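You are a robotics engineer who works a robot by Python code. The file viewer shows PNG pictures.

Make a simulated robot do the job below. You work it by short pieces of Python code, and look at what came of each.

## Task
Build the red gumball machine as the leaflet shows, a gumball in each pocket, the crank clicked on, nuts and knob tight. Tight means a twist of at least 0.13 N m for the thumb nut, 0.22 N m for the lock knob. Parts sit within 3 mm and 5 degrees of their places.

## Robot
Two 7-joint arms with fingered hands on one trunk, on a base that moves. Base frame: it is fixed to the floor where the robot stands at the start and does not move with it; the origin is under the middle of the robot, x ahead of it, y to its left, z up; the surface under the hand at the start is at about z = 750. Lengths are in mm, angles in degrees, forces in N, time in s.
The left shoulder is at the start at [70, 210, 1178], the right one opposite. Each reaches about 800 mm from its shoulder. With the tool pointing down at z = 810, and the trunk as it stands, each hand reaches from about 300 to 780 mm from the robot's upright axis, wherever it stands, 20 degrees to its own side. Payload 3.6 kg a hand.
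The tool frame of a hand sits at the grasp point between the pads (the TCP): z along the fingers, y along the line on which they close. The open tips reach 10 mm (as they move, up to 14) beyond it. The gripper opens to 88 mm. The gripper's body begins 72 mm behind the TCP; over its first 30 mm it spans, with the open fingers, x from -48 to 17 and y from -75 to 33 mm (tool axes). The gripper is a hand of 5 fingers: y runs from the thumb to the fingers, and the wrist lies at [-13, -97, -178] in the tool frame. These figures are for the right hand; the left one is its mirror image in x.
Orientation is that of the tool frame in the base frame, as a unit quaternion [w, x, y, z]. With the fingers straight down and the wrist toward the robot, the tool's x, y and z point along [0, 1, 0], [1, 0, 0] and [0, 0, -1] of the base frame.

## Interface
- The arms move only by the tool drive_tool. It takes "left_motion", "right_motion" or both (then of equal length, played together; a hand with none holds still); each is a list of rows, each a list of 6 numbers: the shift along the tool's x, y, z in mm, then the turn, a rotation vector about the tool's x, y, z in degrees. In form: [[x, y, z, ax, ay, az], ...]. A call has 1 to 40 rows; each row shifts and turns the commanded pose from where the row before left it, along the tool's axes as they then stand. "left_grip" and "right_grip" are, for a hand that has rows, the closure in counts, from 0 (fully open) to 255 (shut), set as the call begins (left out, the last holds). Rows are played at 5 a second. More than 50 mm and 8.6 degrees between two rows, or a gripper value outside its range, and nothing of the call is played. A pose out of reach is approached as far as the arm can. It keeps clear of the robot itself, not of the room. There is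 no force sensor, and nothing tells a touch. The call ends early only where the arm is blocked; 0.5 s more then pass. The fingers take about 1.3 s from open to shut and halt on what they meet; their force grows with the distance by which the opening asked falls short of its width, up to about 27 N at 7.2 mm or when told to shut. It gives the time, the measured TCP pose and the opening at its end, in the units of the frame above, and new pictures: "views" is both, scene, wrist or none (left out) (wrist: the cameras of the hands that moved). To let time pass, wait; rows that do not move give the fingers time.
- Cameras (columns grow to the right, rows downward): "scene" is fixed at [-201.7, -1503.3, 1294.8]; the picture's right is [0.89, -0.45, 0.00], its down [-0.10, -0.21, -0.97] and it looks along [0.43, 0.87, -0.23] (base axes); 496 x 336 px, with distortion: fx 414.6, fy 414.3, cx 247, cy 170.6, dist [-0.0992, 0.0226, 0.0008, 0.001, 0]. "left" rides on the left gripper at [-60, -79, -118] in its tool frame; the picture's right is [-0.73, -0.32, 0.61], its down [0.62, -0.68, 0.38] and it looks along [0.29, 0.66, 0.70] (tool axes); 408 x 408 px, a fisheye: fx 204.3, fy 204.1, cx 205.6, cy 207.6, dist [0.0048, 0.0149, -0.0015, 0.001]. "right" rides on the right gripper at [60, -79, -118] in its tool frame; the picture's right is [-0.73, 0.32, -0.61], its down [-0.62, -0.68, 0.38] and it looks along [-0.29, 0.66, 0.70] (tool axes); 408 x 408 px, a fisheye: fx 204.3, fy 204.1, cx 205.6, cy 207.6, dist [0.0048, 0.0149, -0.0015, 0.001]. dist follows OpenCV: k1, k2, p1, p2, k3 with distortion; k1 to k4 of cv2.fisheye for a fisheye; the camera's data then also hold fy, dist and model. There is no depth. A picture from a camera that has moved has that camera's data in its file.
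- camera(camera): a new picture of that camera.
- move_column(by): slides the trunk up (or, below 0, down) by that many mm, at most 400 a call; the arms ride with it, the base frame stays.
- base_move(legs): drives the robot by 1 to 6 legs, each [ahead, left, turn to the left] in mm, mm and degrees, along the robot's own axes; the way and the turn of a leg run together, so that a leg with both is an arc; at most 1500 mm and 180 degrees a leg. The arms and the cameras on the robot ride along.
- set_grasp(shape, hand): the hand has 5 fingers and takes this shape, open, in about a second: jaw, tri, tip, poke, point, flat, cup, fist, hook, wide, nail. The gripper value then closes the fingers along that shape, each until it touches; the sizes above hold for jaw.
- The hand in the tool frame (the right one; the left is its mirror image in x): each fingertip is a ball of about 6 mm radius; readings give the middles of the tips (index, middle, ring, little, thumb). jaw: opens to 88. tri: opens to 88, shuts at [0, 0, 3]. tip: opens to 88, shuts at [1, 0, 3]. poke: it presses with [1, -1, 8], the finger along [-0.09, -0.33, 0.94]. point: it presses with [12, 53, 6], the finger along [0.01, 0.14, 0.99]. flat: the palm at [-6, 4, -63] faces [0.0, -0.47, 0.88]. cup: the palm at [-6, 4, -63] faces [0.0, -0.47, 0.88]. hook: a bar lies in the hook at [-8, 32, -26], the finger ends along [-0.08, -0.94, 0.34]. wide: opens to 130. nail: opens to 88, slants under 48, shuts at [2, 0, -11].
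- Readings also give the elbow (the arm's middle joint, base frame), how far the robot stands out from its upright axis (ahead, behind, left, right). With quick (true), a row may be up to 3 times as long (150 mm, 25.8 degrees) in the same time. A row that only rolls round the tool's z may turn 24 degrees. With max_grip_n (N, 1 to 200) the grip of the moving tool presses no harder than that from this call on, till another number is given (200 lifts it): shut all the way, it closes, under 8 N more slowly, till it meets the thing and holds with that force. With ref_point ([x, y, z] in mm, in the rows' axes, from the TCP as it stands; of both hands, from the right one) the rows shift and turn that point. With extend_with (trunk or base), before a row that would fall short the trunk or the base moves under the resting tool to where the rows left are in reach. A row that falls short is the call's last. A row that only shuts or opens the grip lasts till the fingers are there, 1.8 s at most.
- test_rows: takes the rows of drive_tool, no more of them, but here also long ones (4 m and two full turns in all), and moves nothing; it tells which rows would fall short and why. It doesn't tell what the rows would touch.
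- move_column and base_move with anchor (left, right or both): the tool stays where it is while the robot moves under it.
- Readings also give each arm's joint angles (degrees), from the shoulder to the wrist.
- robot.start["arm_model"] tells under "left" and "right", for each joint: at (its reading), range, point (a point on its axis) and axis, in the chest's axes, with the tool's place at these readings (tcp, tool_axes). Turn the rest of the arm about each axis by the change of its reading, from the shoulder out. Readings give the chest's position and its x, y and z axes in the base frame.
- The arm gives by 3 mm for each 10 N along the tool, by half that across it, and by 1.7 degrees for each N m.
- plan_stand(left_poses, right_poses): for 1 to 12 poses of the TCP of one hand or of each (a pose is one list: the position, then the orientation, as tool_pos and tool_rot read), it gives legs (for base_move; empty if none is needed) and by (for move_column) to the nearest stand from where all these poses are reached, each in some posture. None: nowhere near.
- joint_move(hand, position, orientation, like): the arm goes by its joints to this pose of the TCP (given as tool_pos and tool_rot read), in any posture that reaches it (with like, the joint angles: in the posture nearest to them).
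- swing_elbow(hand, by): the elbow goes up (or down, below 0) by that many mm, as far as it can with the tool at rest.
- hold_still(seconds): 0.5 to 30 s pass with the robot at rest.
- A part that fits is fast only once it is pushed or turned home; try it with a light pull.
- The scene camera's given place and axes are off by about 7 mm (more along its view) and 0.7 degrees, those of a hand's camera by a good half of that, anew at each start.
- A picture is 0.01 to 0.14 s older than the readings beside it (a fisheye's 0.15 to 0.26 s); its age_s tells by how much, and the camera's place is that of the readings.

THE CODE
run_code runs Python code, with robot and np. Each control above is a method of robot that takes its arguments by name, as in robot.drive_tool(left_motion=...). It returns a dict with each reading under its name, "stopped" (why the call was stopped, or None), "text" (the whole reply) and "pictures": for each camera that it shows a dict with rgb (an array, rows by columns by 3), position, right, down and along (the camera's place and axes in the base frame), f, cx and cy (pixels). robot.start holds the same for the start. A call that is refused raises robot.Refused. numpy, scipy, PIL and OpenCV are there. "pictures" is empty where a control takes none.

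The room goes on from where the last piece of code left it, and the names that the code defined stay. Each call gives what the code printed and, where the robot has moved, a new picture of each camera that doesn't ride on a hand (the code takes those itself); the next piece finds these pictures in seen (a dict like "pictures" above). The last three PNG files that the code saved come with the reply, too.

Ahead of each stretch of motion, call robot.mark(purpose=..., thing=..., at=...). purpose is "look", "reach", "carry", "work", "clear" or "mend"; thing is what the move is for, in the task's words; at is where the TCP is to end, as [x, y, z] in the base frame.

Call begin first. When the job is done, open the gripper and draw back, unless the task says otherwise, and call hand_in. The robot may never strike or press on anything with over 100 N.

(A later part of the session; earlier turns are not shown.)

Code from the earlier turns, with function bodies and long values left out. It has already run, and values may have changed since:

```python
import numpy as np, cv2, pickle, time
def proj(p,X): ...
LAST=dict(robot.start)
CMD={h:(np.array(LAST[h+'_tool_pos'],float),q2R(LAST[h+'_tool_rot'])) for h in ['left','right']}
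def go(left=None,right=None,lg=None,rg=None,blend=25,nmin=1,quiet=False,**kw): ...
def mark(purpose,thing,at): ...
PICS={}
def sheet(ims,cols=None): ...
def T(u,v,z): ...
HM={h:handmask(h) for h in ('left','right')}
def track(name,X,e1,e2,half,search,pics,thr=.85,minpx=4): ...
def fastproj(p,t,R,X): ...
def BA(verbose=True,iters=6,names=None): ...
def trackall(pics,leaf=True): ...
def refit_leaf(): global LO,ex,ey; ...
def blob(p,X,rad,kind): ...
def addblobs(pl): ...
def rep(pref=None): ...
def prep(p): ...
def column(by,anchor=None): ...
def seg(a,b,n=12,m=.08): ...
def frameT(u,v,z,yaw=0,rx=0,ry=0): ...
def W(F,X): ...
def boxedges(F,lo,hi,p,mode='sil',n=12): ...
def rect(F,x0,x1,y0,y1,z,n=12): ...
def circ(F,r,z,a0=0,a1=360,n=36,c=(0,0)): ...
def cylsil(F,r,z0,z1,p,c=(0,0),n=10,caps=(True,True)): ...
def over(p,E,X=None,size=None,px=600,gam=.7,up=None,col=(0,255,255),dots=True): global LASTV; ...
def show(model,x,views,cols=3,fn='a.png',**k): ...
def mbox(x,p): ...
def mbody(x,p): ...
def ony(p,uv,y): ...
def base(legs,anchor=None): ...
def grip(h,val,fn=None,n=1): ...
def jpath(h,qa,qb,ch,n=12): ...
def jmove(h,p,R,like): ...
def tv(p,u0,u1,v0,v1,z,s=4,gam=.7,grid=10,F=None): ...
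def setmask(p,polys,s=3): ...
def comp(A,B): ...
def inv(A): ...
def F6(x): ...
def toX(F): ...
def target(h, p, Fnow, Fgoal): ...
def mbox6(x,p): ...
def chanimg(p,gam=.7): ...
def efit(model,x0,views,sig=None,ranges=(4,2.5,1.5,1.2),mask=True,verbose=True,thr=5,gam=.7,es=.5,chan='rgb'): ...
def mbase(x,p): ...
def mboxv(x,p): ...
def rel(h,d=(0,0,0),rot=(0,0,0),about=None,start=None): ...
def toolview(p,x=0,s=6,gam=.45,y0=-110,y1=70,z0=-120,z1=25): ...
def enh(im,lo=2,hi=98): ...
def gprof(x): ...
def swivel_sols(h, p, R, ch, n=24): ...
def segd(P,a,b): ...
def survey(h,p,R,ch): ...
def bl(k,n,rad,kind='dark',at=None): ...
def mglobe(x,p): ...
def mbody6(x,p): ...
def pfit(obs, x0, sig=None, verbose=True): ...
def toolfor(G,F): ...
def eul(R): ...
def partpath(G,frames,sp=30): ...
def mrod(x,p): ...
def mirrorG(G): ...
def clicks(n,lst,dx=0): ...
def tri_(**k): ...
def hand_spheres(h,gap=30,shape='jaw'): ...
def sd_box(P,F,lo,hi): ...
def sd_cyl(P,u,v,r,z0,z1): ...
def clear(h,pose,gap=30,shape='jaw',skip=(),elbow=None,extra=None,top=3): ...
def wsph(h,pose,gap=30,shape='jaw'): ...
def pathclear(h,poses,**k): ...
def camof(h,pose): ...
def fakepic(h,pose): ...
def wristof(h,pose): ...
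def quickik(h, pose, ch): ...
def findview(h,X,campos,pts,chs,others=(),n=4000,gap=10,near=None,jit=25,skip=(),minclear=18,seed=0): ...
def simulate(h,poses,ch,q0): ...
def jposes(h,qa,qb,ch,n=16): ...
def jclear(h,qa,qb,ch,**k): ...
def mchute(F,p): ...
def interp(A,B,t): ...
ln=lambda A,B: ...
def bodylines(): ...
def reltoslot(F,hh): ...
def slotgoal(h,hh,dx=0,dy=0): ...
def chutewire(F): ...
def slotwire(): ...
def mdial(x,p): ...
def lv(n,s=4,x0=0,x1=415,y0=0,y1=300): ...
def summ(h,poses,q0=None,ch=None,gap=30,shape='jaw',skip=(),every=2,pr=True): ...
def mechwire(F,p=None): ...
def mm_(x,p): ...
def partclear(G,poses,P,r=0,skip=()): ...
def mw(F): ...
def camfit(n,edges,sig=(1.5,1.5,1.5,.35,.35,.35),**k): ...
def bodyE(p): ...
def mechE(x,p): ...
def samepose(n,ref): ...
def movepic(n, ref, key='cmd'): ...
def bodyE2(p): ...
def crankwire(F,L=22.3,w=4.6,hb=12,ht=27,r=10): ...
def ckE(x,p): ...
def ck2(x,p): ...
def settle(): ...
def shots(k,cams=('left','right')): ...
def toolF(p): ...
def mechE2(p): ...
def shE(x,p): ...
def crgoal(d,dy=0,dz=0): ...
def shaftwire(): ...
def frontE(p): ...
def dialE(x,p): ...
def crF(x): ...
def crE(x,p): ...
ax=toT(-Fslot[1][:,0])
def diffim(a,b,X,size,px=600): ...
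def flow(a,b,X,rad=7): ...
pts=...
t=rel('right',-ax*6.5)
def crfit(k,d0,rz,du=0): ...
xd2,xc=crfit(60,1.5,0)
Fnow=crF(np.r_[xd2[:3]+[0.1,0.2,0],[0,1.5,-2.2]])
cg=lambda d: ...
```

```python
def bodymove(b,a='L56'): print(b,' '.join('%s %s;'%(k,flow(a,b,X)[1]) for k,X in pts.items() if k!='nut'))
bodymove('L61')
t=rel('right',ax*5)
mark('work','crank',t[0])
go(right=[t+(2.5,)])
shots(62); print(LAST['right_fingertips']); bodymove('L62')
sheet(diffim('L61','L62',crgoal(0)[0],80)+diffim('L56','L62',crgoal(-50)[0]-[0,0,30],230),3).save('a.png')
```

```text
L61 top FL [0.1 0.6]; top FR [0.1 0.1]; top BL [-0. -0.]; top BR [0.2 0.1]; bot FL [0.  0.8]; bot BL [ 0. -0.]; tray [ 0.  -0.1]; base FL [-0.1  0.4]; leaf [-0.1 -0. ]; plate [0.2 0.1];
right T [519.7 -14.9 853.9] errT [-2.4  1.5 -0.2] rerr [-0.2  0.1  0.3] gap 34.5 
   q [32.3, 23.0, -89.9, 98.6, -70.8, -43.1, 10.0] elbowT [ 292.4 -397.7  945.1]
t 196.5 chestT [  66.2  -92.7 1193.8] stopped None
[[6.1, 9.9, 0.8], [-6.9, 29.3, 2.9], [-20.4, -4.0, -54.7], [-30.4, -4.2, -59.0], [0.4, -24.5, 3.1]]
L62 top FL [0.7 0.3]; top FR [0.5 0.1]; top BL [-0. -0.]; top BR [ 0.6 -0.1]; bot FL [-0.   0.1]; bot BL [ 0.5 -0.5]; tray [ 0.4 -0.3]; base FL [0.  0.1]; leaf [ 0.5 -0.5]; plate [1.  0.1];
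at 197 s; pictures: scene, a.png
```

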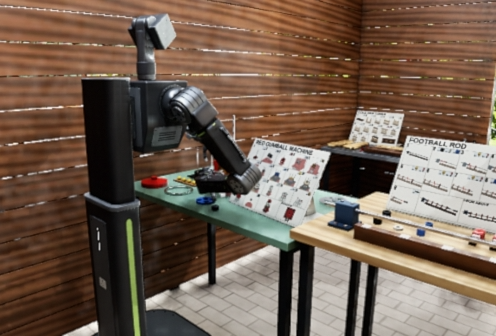

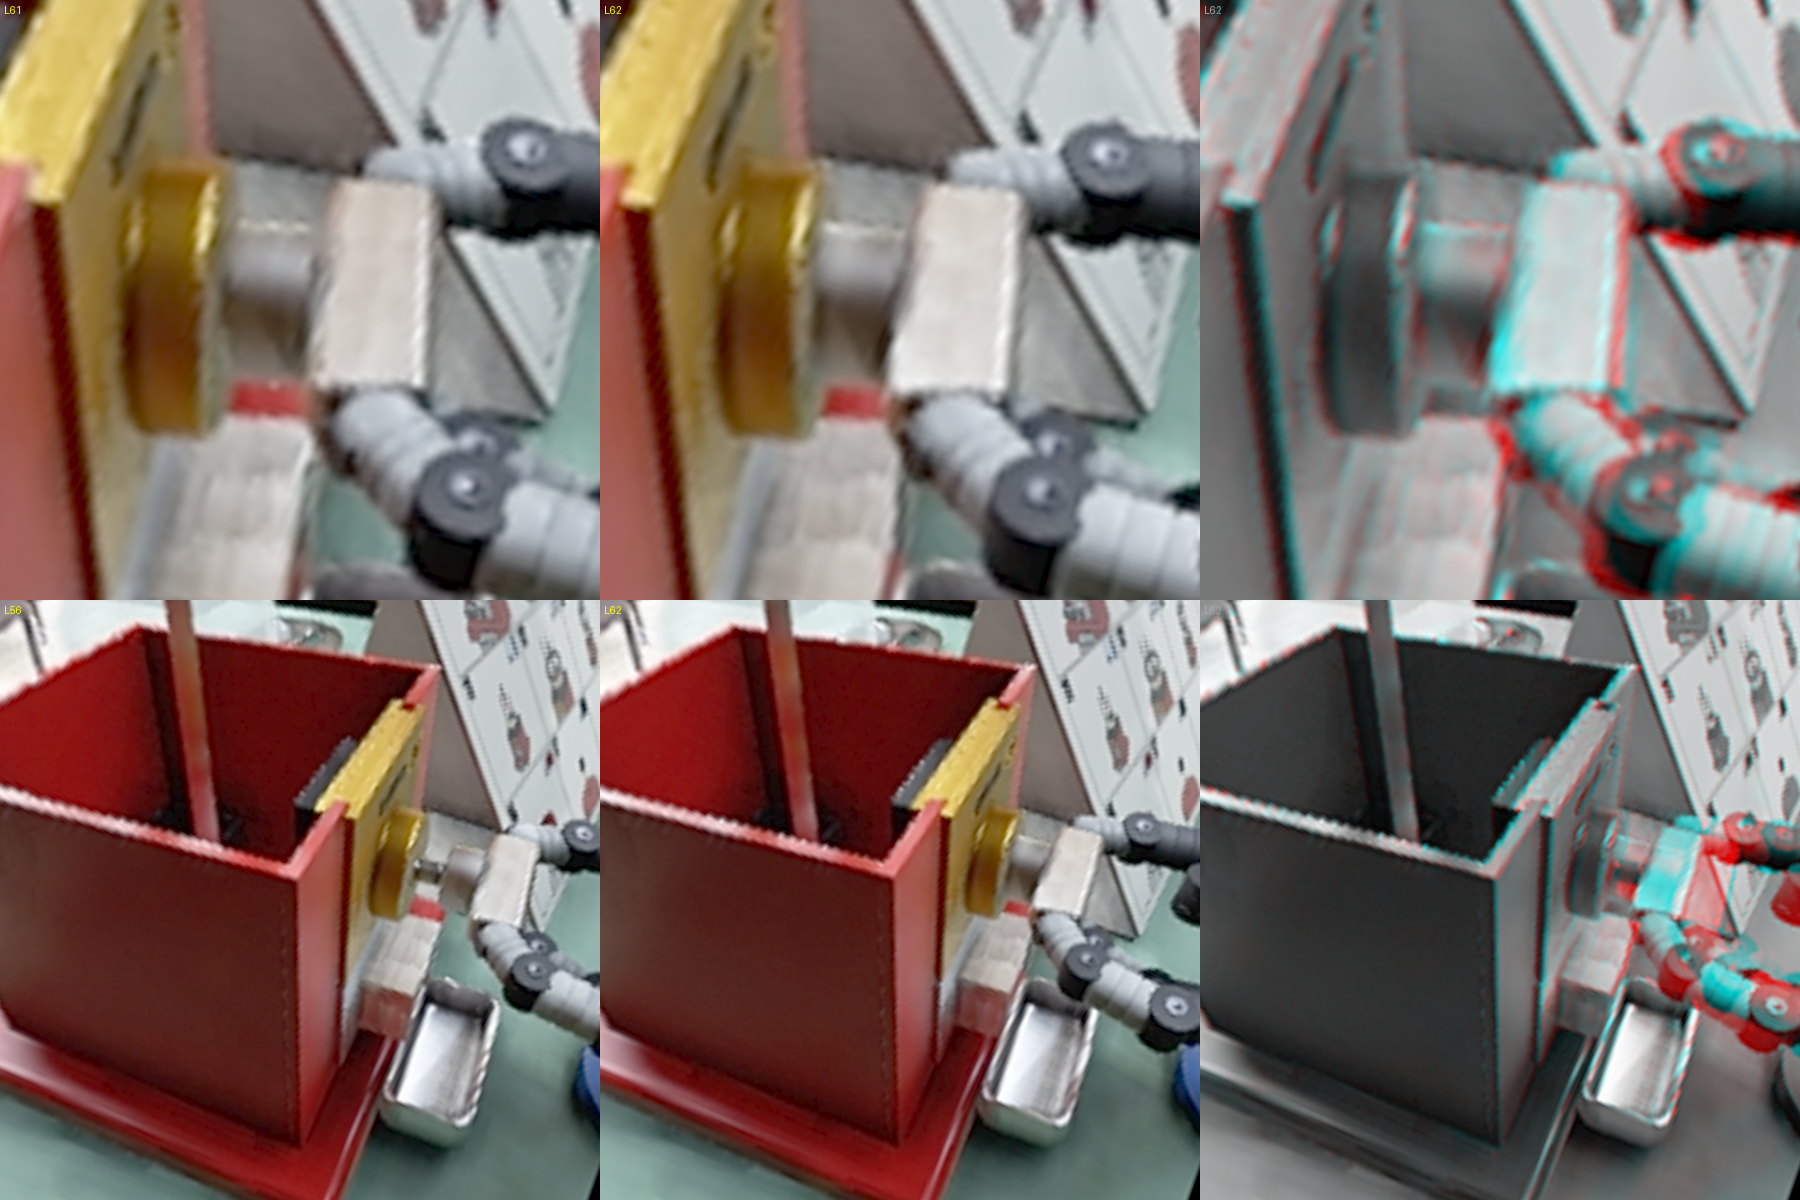

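```python
t=rel('right',ax*3)
mark('work','crank',t[0])
go(right=[t+(2.,)])
shots(63); print(LAST['right_fingertips']); bodymove('L63')
cpts={'dial':W(crgoal(-14),(0,-19,0)),'dialtop':W(crgoal(-11),(10,-14,0)),'bar':W(crgoal(-9),(5,-22,25)),'bar2':W(crgoal(-9),(5,20,12))}
for b in ('L58','L61','L63'): print(b,' '.join('%s %s;'%(k,flow('L62',b,X,5)[1]) for k,X in cpts.items()))
sheet(diffim('L62','L63',crgoal(0)[0],80)+diffim('L56','L63',crgoal(-50)[0]-[0,0,30],230),3).save('a.png')
```

```text
right T [520.2 -14.9 853.8] errT [-4.9  1.4 -0.3] rerr [-0.   0.1  0.3] gap 33.9 
   q [32.4, 22.9, -89.8, 98.3, -71.0, -43.0, 10.2] elbowT [ 289.1 -396.   944.4]
t 197.6 chestT [  64.5  -92.9 1193.4] stopped None
[[5.4, 8.0, 0.8], [-6.9, 29.3, 2.9], [-20.4, -4.0, -54.7], [-30.4, -4.2, -59.0], [0.4, -24.5, 3.1]]
L63 top FL [1.  0.4]; top FR [0.9 0.1]; top BL [-0.2 -0.1]; top BR [ 0.2 -0.1]; bot FL [0.1 0.2]; bot BL [ 0.2 -0.3]; tray [ 0.7 -0.5]; base FL [0.3 0.5]; leaf [ 0.7 -0.8]; plate [1.3 0.2];
L58 dial [ 0.  -0.1]; dialtop [-0. -0.]; bar [-0.2 -1.1]; bar2 [-0.  0.];
L61 dial [-0.  0.]; dialtop [-0.2  0.1]; bar [-0.8  0.2]; bar2 [-2.4  1. ];
L63 dial [ 0.3 -0.1]; dialtop [ 0.1 -0. ]; bar [ 0.5 -0. ]; bar2 [0.1 0. ];
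at 198 s; pictures: scene, a.png
```

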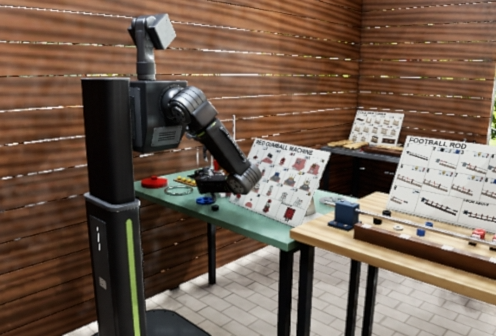

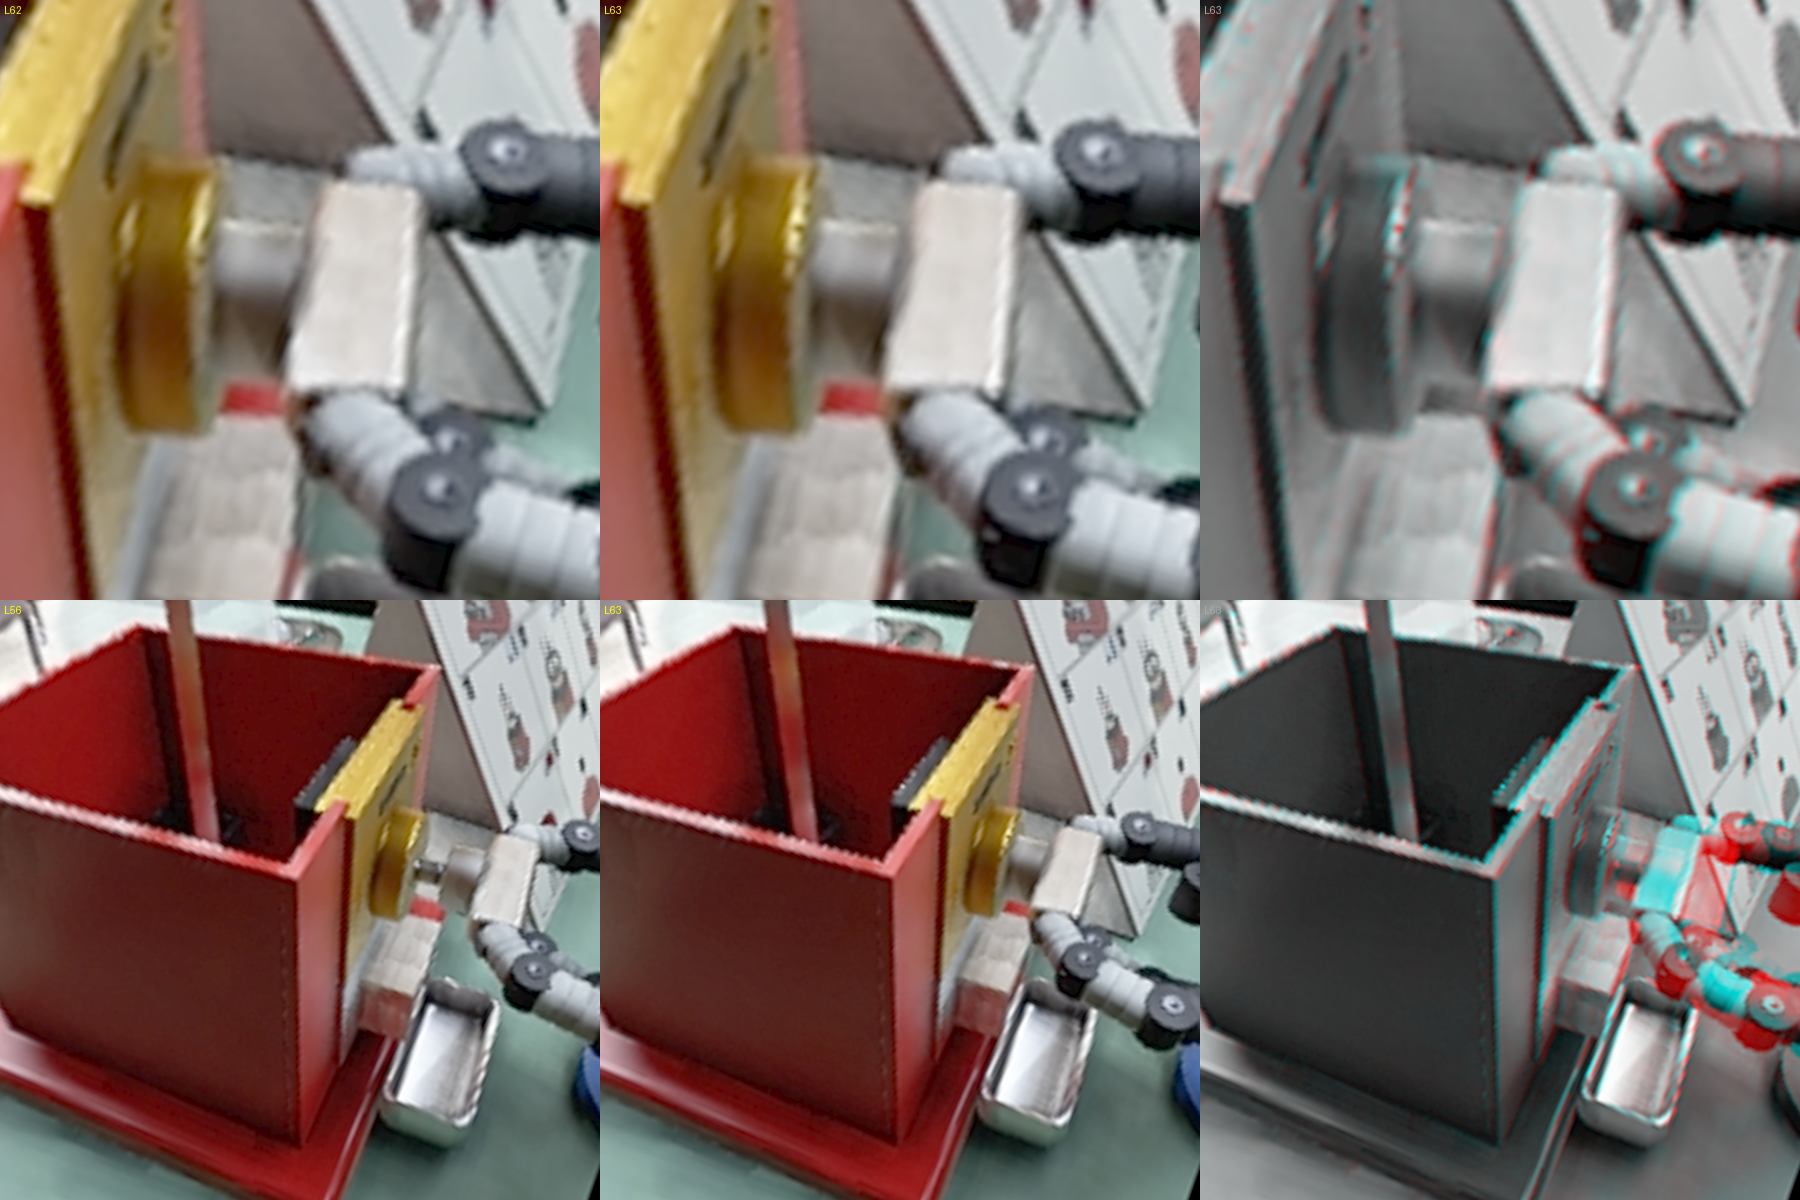

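```python
t=rel('right',-ax*8.5)
mark('work','crank',t[0])
go(right=[t+(2.5,)])
shots(64); print(LAST['right_fingertips']); bodymove('L64')
for b in ('L61','L64','L59'): print(b,' '.join('%s %s;'%(k,flow('L62',b,X,5)[1]) for k,X in cpts.items()))
sheet(diffim('L62','L64',crgoal(0)[0],80)+diffim('L61','L64',crgoal(0)[0],80),3).save('a.png')
```

```text
right T [517.9 -16.  853.2] errT [ 1.3  0.6 -0.9] rerr [-0.1  0.1  0.1] gap 34.2 
   q [32.0, 23.3, -89.8, 99.0, -71.0, -43.2, 9.7] elbowT [ 291.9 -399.9  944.4]
t 199.3 chestT [  67.2  -93.1 1193.5] stopped None
[[6.0, 9.8, -0.6], [-7.6, 29.3, 3.6], [-20.4, -4.0, -54.7], [-30.4, -4.2, -59.0], [0.1, -24.6, 1.8]]
L64 top FL [-0.3  0.9]; top FR [-0.1  0.2]; top BL [-0.1 -0.1]; top BR [-0.1  0.3]; bot FL [-0.4  2.2]; bot BL [-0.6  0.4]; tray [-0.1  0.1]; base FL [-0.4  0.7]; leaf [-0.3  0.1]; plate [-0.9  1.2];
L61 dial [-0.  0.]; dialtop [-0.2  0.1]; bar [-0.8  0.2]; bar2 [-2.4  1. ];
L64 dial [-0.3  0.3]; dialtop [-0.7  0.3]; bar [-0.1  0.1]; bar2 [-2.1  1.5];
L59 dial [-0.2  0.1]; dialtop [-0.6  0.1]; bar [-0.3 -0. ]; bar2 [-0.1 -0.2];
at 200 s; pictures: scene, a.png
```

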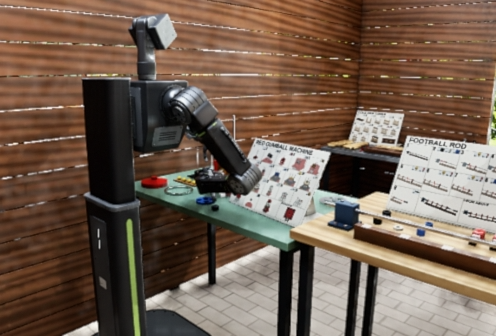

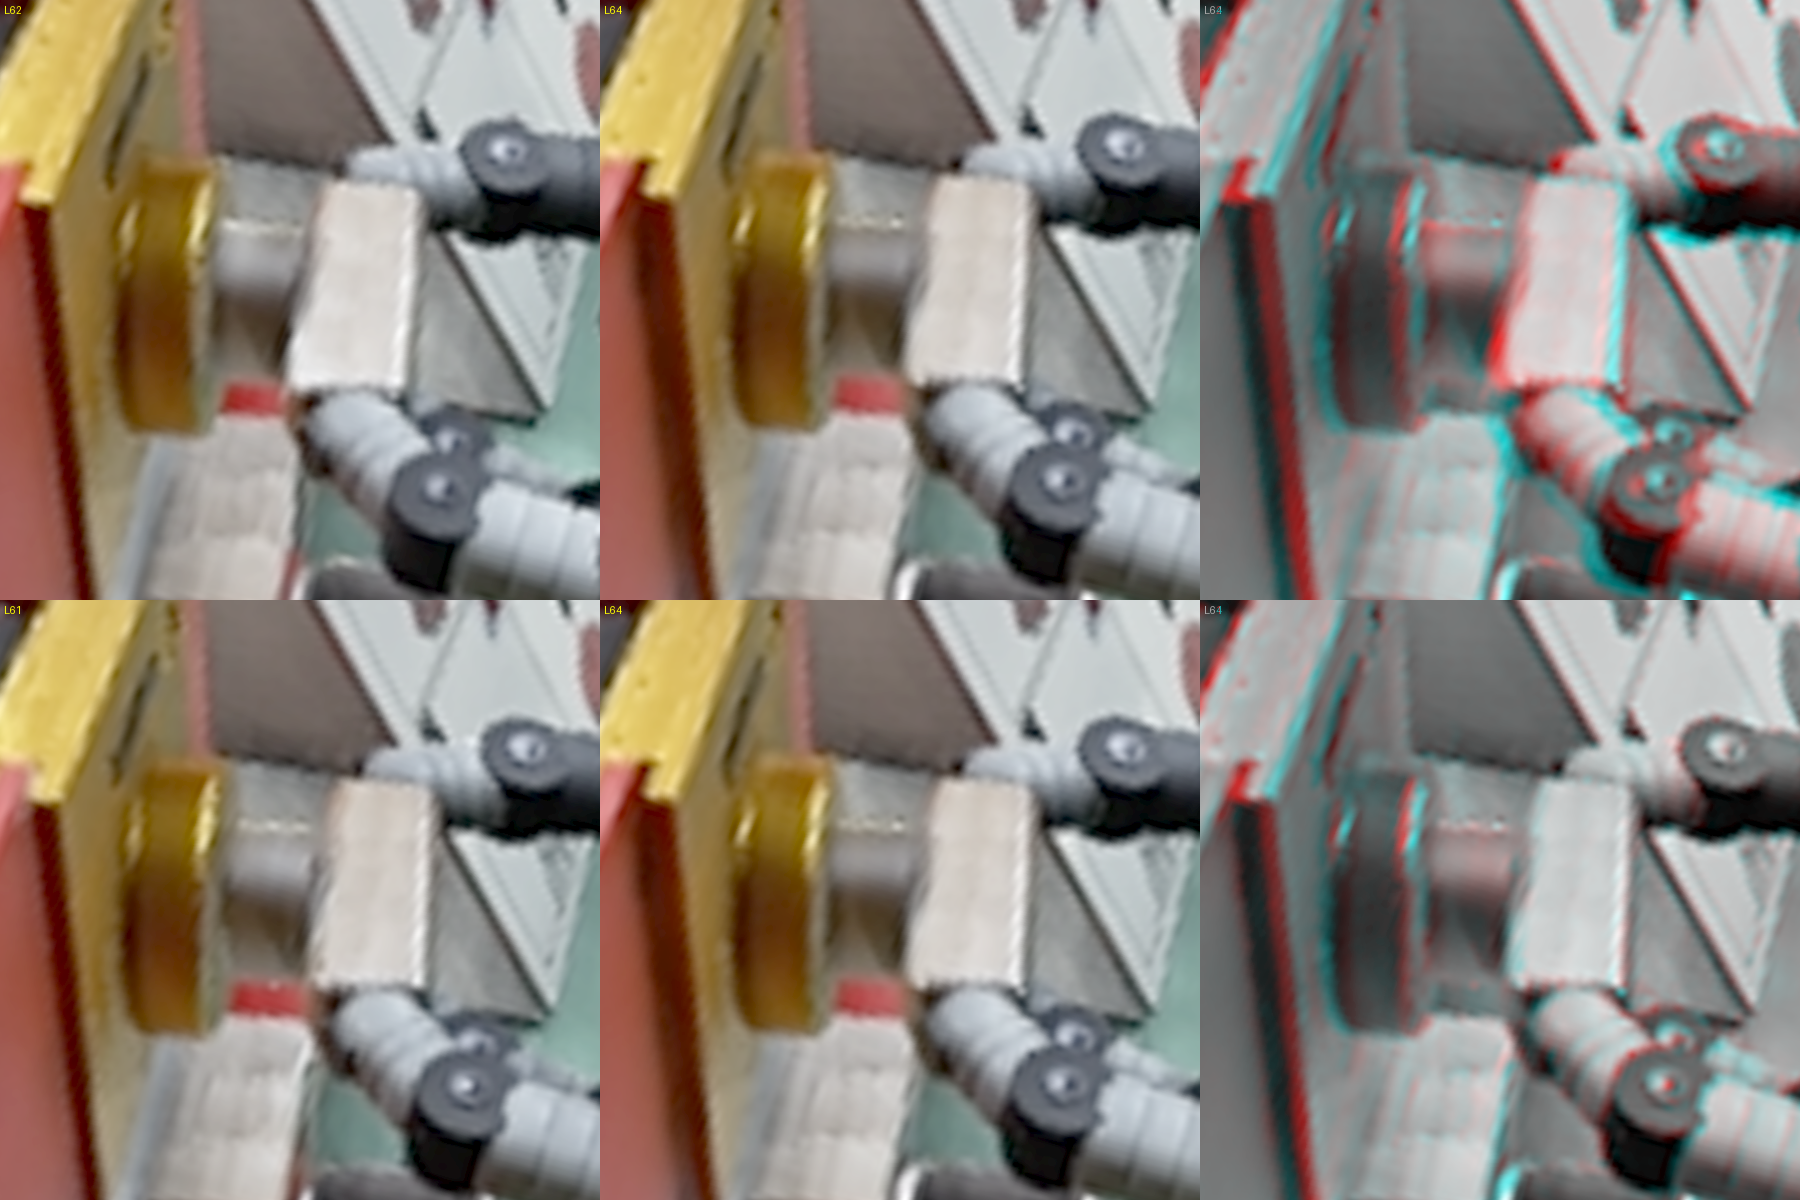

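```python
t=rel('right',-ax*1.3)
mark('work','crank',t[0])
go(right=[t+(2,)])
shots(65); print(LAST['right_fingertips']); bodymove('L65')
for b in ('L65',): print(b,' '.join('%s %s;'%(k,flow('L64',b,X,5)[1]) for k,X in cpts.items()))
sheet(diffim('L64','L65',crgoal(0)[0],80)+diffim('L56','L65',crgoal(-50)[0]-[0,0,30],230),3).save('a.png')
```

```text
right T [517.  -17.7 854.1] errT [ 1.8 -1.   0. ] rerr [-0.1  0.1  0.2] gap 34.2 
   q [31.9, 23.5, -89.9, 99.3, -71.0, -43.3, 9.5] elbowT [ 288.9 -400.3  946. ]
t 200.3 chestT [  67.5  -93.3 1193.5] stopped None
[[6.0, 9.8, -0.6], [-7.6, 29.3, 3.6], [-20.4, -4.0, -54.7], [-30.4, -4.2, -59.0], [0.1, -24.6, 1.8]]
L65 top FL [-1.2  1.5]; top FR [-0.   0.1]; top BL [-0.1 -0. ]; top BR [-0.2  0.3]; bot FL [-0.7  1.3]; bot BL [-1.1  0.7]; tray [-0.1  0. ]; base FL [-0.3  0.5]; leaf [-0.3  0.1]; plate [-1.6  2. ];
L65 dial [-0.2  0.1]; dialtop [-0. -0.]; bar [-0.9  0.1]; bar2 [-0.5 -0.1];
at 201 s; pictures: scene, a.png
```

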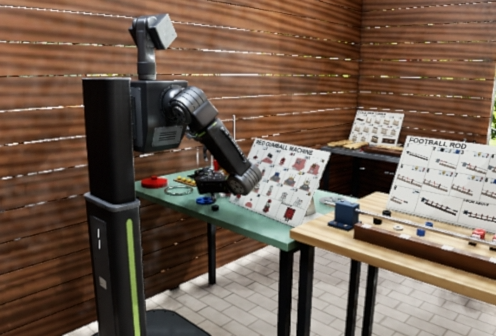

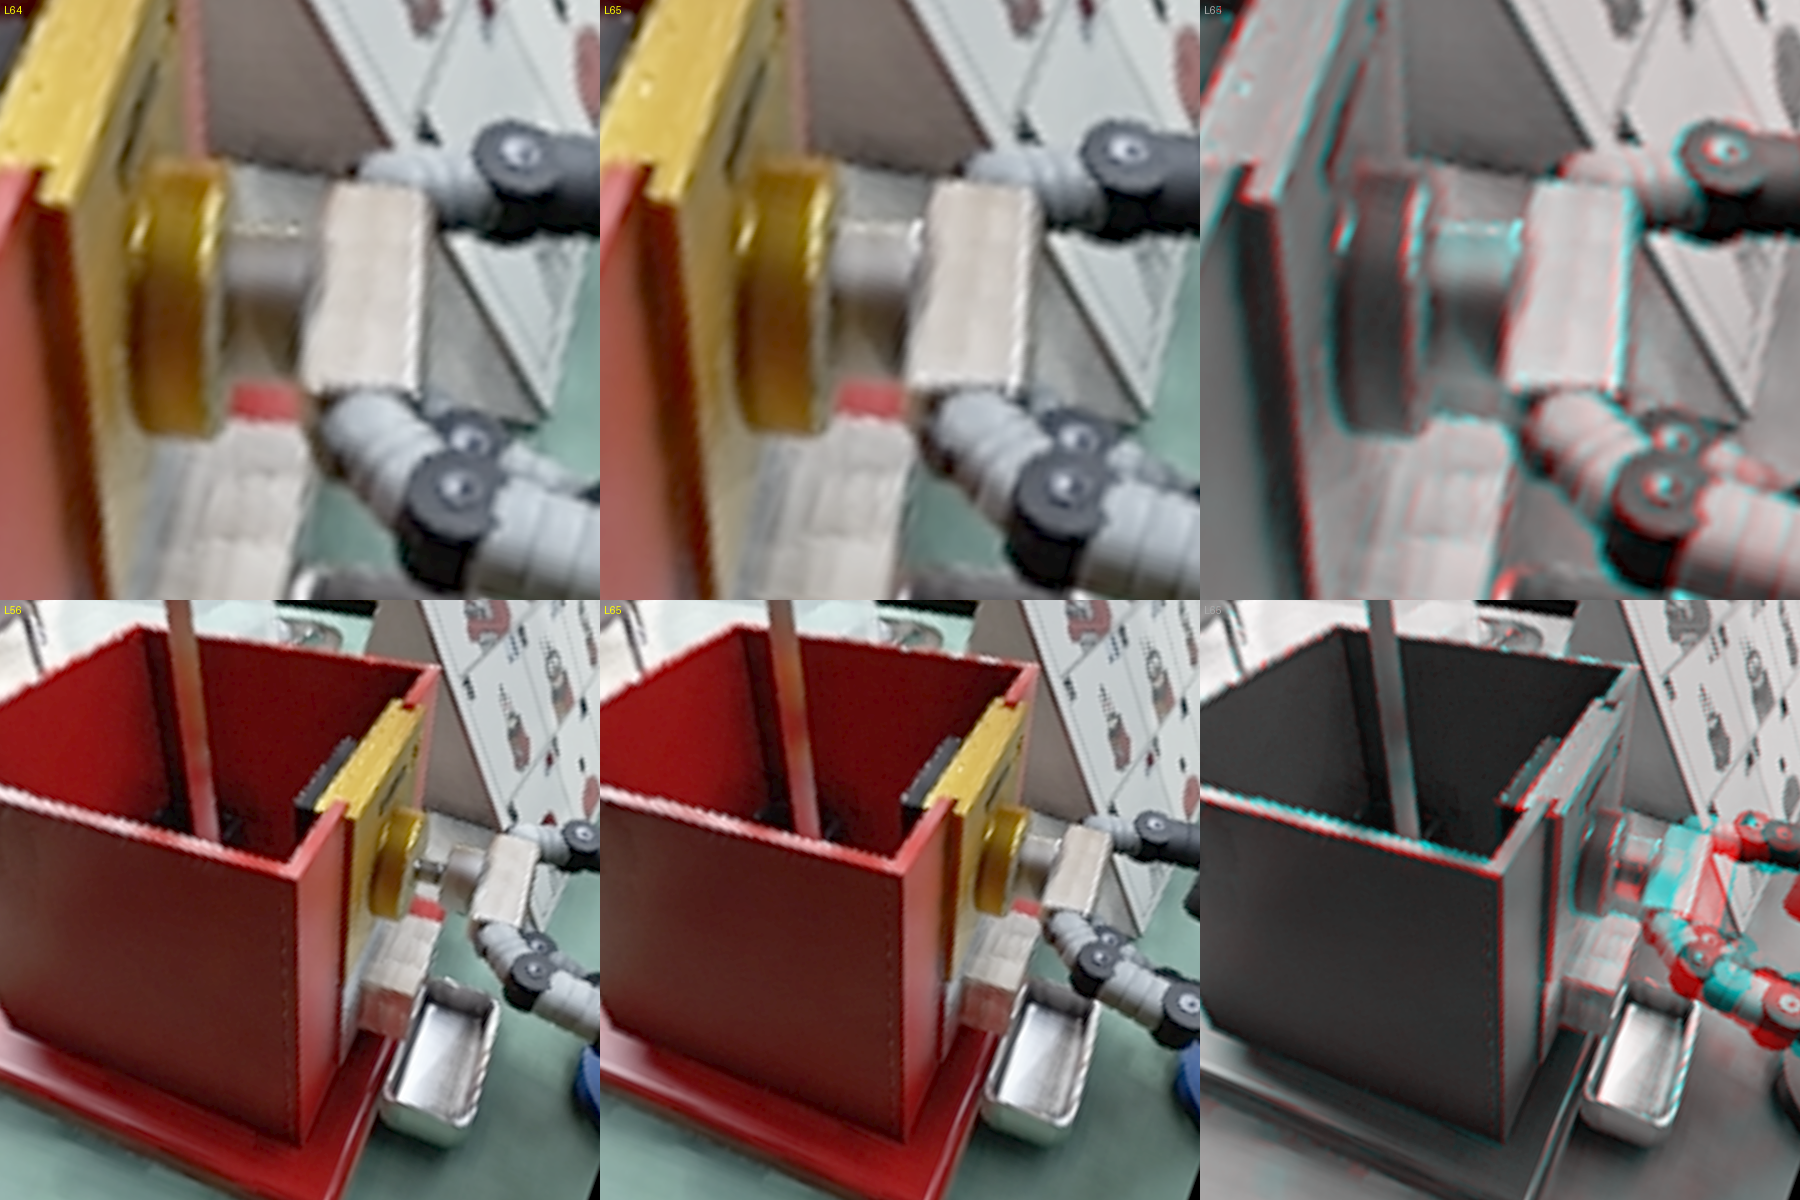

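```python
mark('clear','crank',CMD['right'][0])
go(right=[rel('right',ax*1.0)+(2,)],rg=70,max_grip_n=200,nmin=4,quiet=True)
shots(66); print(LAST['right_fingertips']); bodymove('L66')
xd3,xc=crfit(66,-10,0,du=1)
```

```text
[[6.9, 37.8, 2.9], [-7.9, 37.8, 2.9], [-21.3, -5.7, -46.2], [-31.4, -7.4, -51.6], [-0.1, -39.2, 2.0]]
L66 top FL [-0.9  1.3]; top FR [0.  0.1]; top BL [-0.2 -0.1]; top BR [0. 0.]; bot FL [-0.2  0.7]; bot BL [-0.4  0.2]; tray [-0.  0.]; base FL [-0.  0.]; leaf [-0.1 -0. ]; plate [-1.4  1.6];
66 [ 1.1  1.3 -1.6] hub relative to shaft tip [-9.3 -1.3  1. ] rot [-0.1  2.5 -2.6]
at 203 s; pictures: scene, a.png
```

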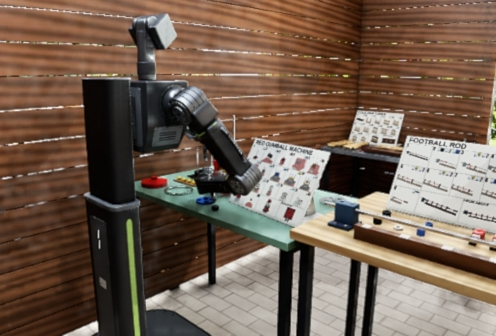

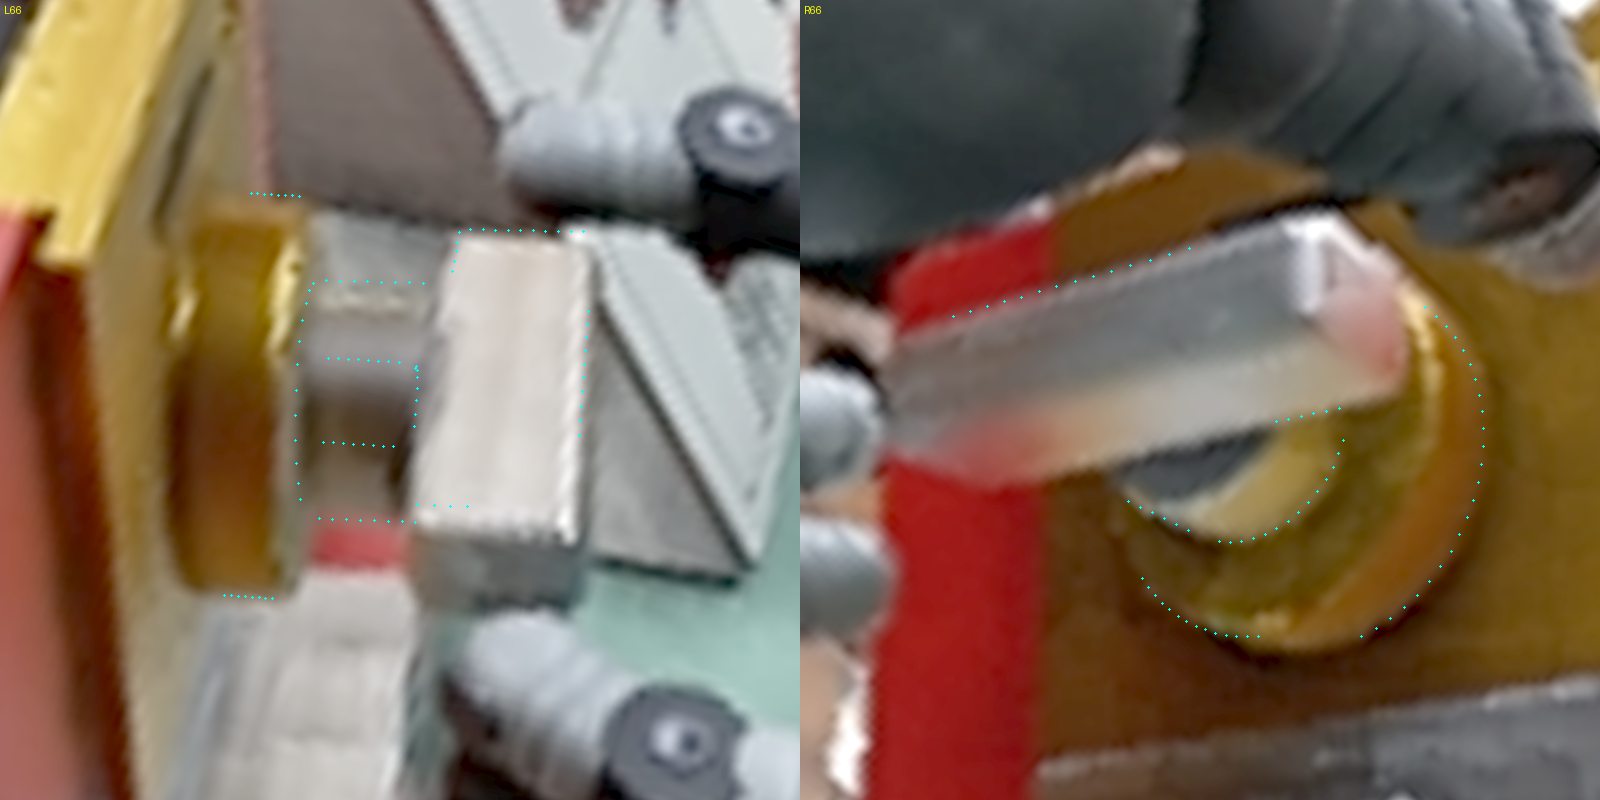

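```python
def seenby(X,maxd=700):
    c=[]
    for n,p in PICS.items():
        if p['cam']=='scene' or 'toolb' not in p: continue
        q=proj(p,X[None])[0]; d=np.linalg.norm(p['position']-X)
        if d<maxd and 5<q.min() and q.max()<402 and HM[p['cam']][int(q[1]),int(q[0])]==0 and (X-p['position'])@p['along']>0:
            if not any(np.linalg.norm(PICS[m]['position']-p['position'])<12 for _,m in c): c.append((round(d),n))
    c.sort(); print(c); return [n for _,n in c]
Xd=T(700,287,775); c=seenby(Xd)
sheet([over(n,[],X=Xd,px=620,size=220,gam=.45) for n in c[:6]],3).save('a.png')
sheet([over(n,[],X=Xd,px=620,size=220,gam=.45) for n in c[6:12]],3).save('b.png')
```

```text
[(167, 'L33'), (209, 'L32'), (241, 'L34'), (316, 'L41'), (329, 'L10'), (336, 'L14'), (349, 'L4'), (364, 'L22'), (376, 'L15'), (388, 'R23'), (411, 'L3'), (417, 'L9'), (417, 'R22'), (430, 'L2'), (464, 'L1'), (476, 'R47'), (477, 'L26'), (483, 'R44'), (483, 'R46'), (486, 'L0'), (494, 'R61'), (499, 'L25'), (500, 'R56'), (509, 'R55'), (537, 'R16'), (544, 'R18'), (550, 'R31'), (562, 'R19'), (588, 'R15'), (636, 'R21'), (650, 'R25')]
at 203 s; pictures: a.png, b.png
```

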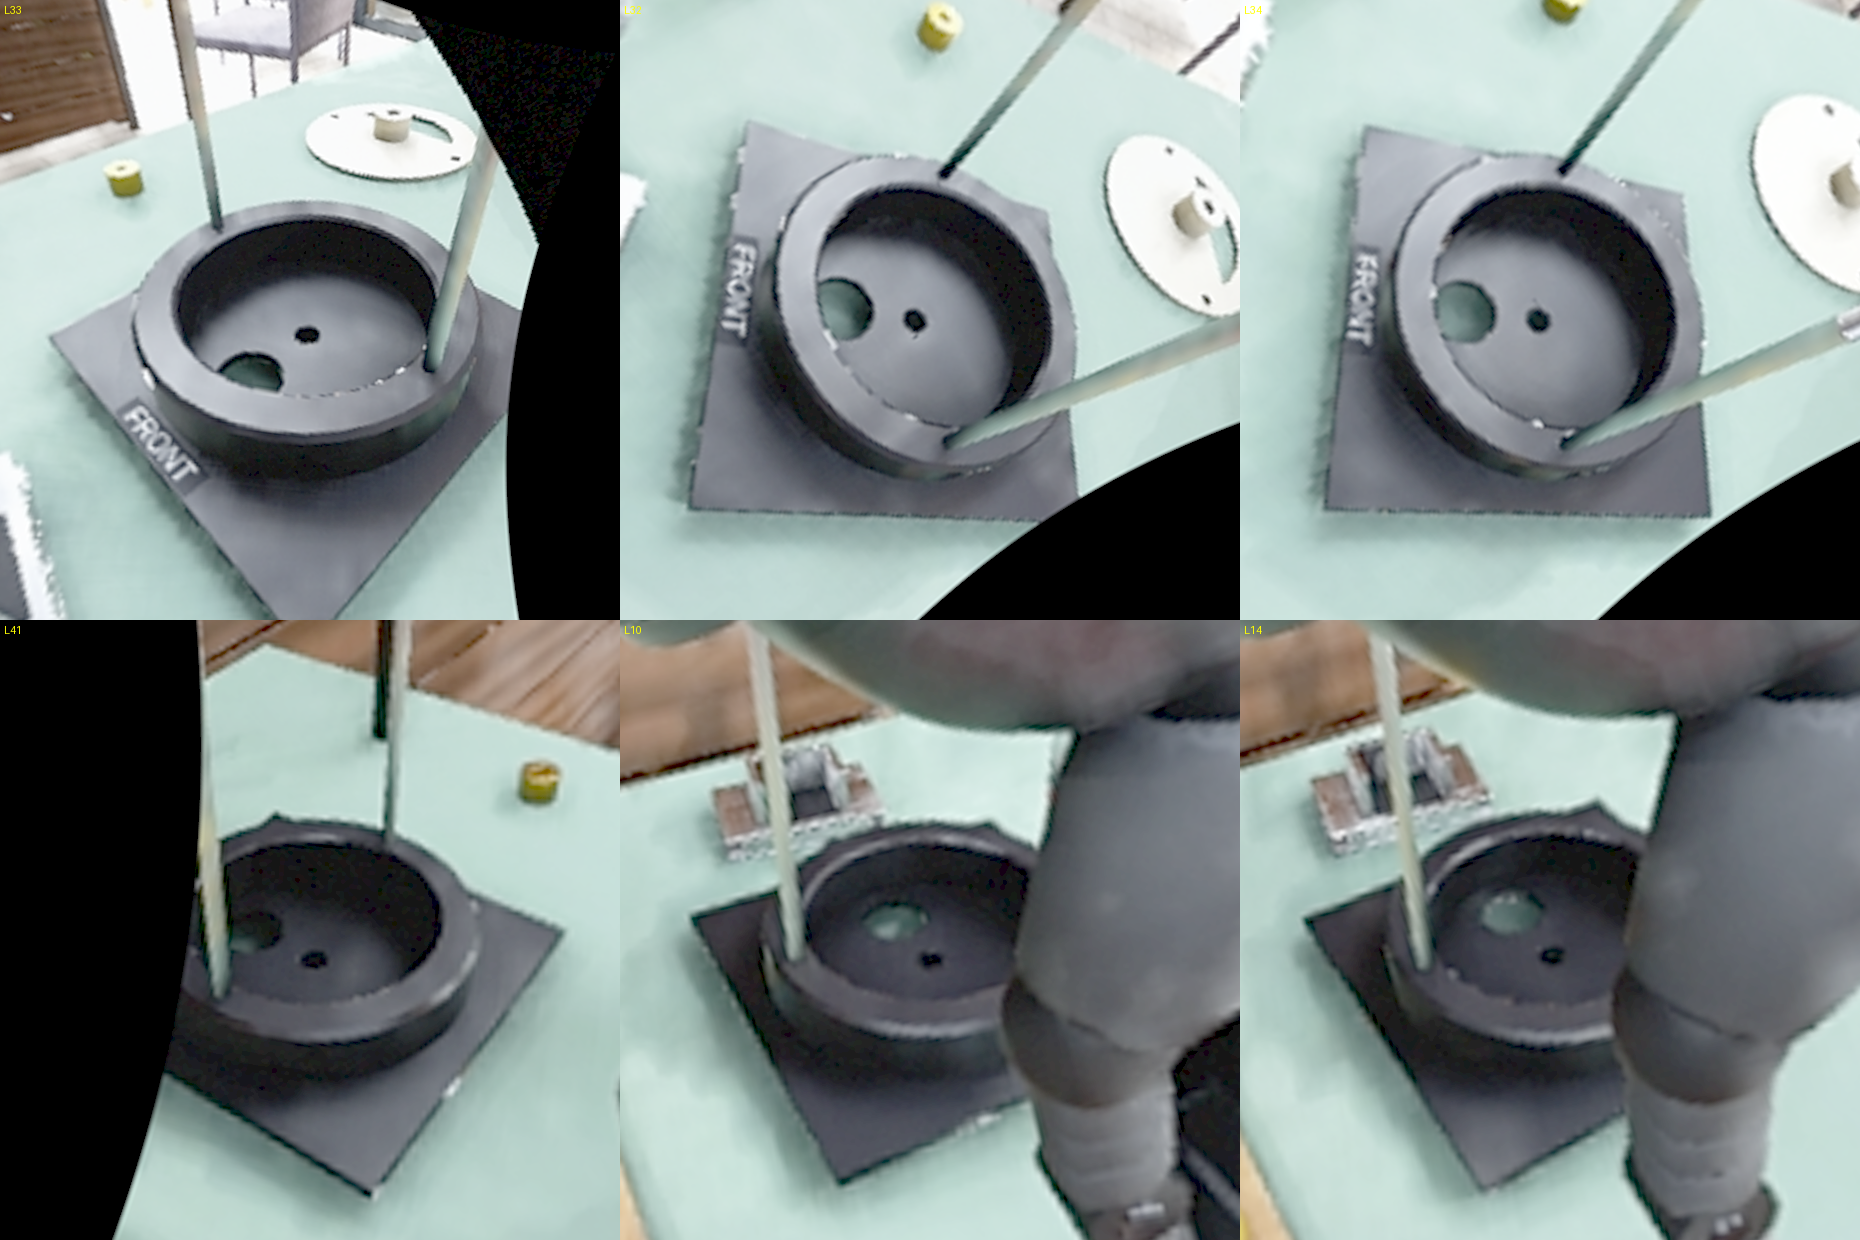

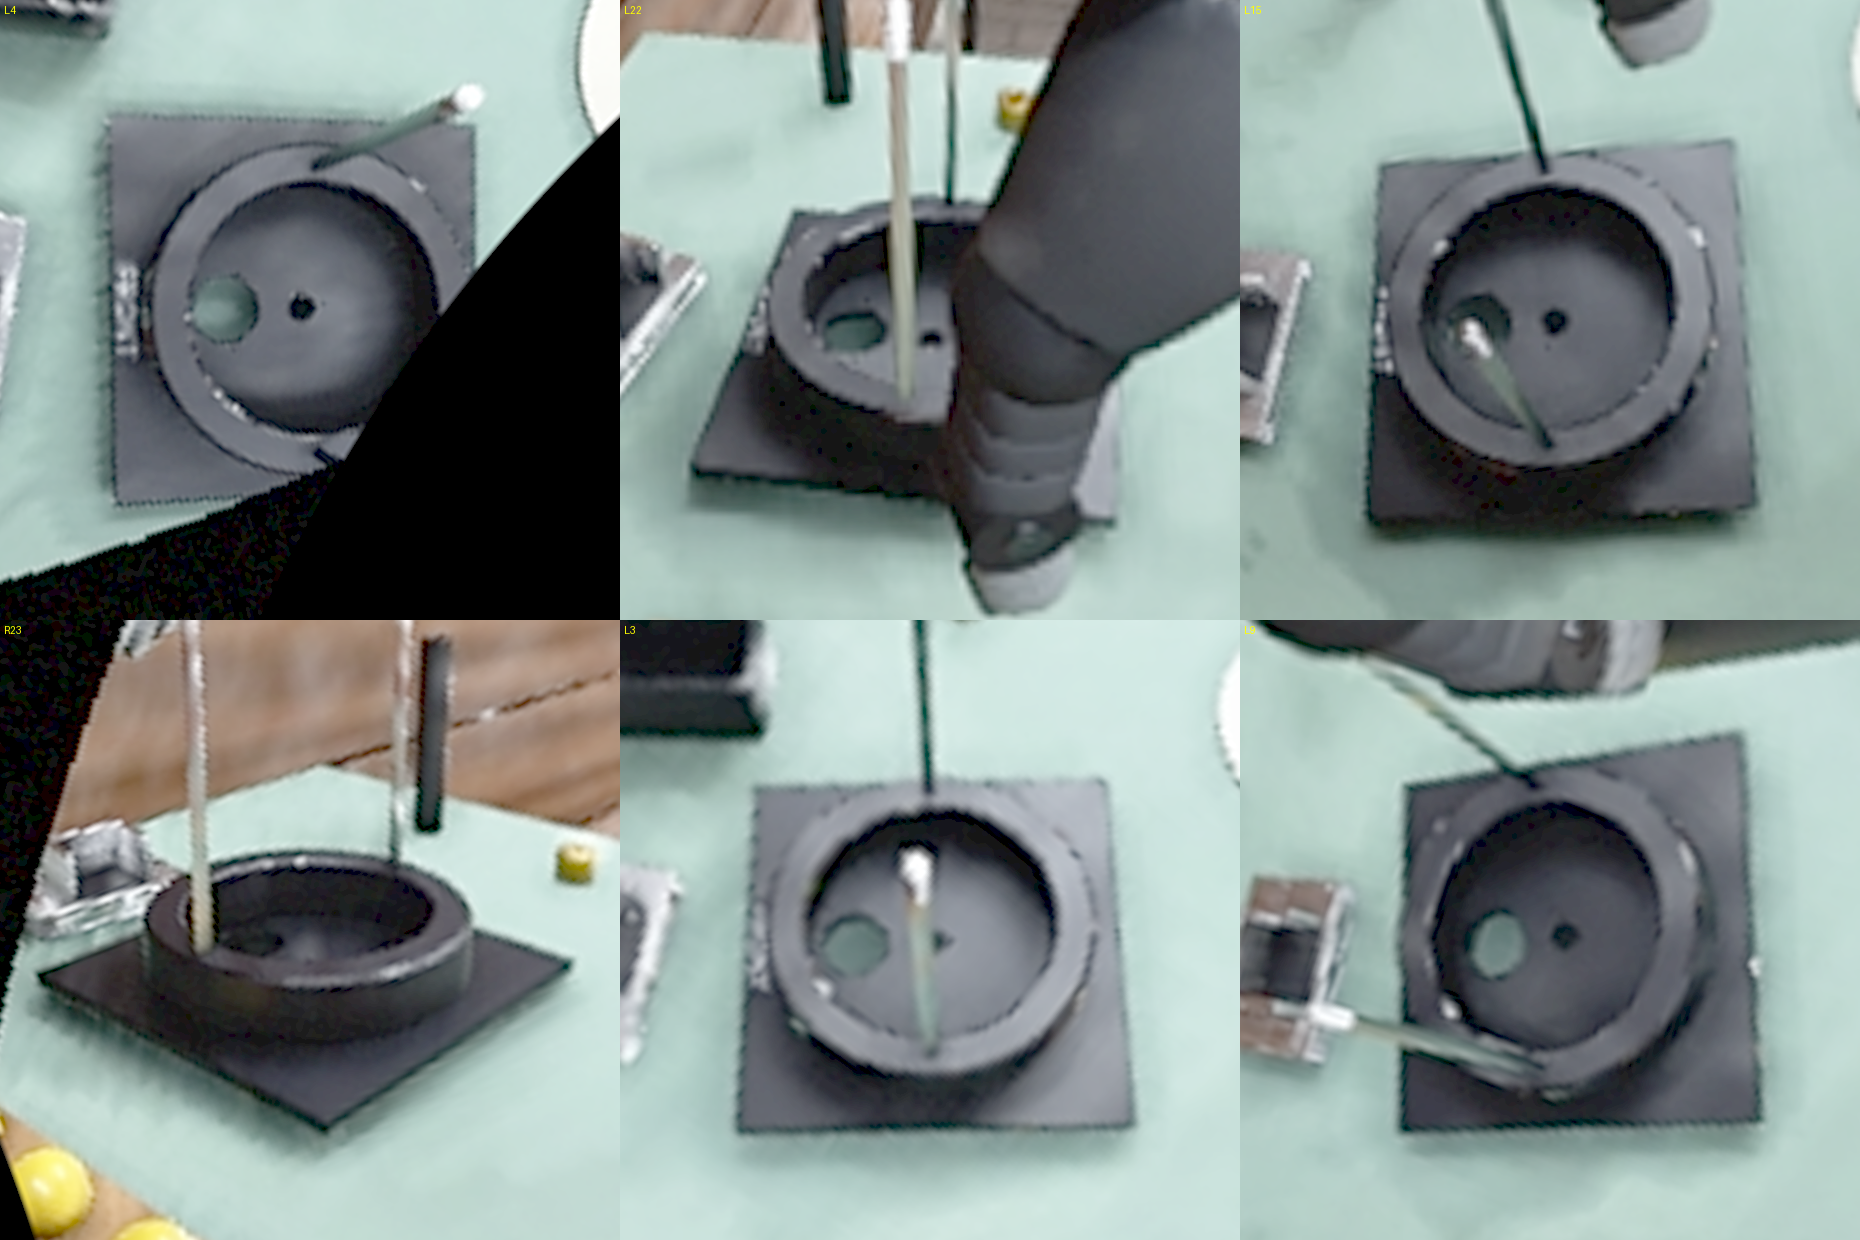

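```python
def deckE(x,p,ties=True):
    F=frameT(x[0],x[1],751,x[2]); a,zp,ro,ri,zt,rt,zf=x[3:10]
    E=rect(F,-a,a,-a,a,zp,n=14)+[circ(F,ri,zt,n=48),circ(F,ro,zt,n=48),circ(F,4.8,zf,n=12)]
    return E
x=efit(deckE,[700,287,1,68.5,10,57.5,45.5,32,49.3,10],['L33','L32','L34','L4','L41','L15','R23'],sig=[2,2,2,1,2,2,2,2,1,2],ranges=(2.5,1.5,1.2),thr=4,gam=.5)
XD=x
def tiesE(F,p,rt=49.3,z0=32,z1=168): return [W(F,seg((s*rt,0,z0),(s*rt,0,z1),20,0)) for s in (1,-1)]
sheet([over(n,deckE(x,None)+tiesE(frameT(x[0],x[1],751,x[2]),None),X=Xd,px=620,size=220,gam=.45) for n in ['L33','L32','L4','L41','L15','R23']],3).save('a.png')
sheet([over(n,[],X=Xd,px=900,size=200,gam=.45) for n in ['R55','R47']],2).save('b.png')
```

```text
x [701.  286.6   0.5  69.8   9.3  58.2  44.5  32.1  49.3   9.8] 
 sd [0.1 0.  0.1 0.1 0.1 0.1 0.1 0.1 1.  0.2] 
 {'L33': (142, 0.35), 'L32': (137, 0.24), 'L34': (152, 0.2), 'L4': (118, 0.28), 'L41': (119, 0.54), 'L15': (159, 0.31), 'R23': (141, 0.39)}
at 203 s; pictures: a.png, b.png
```

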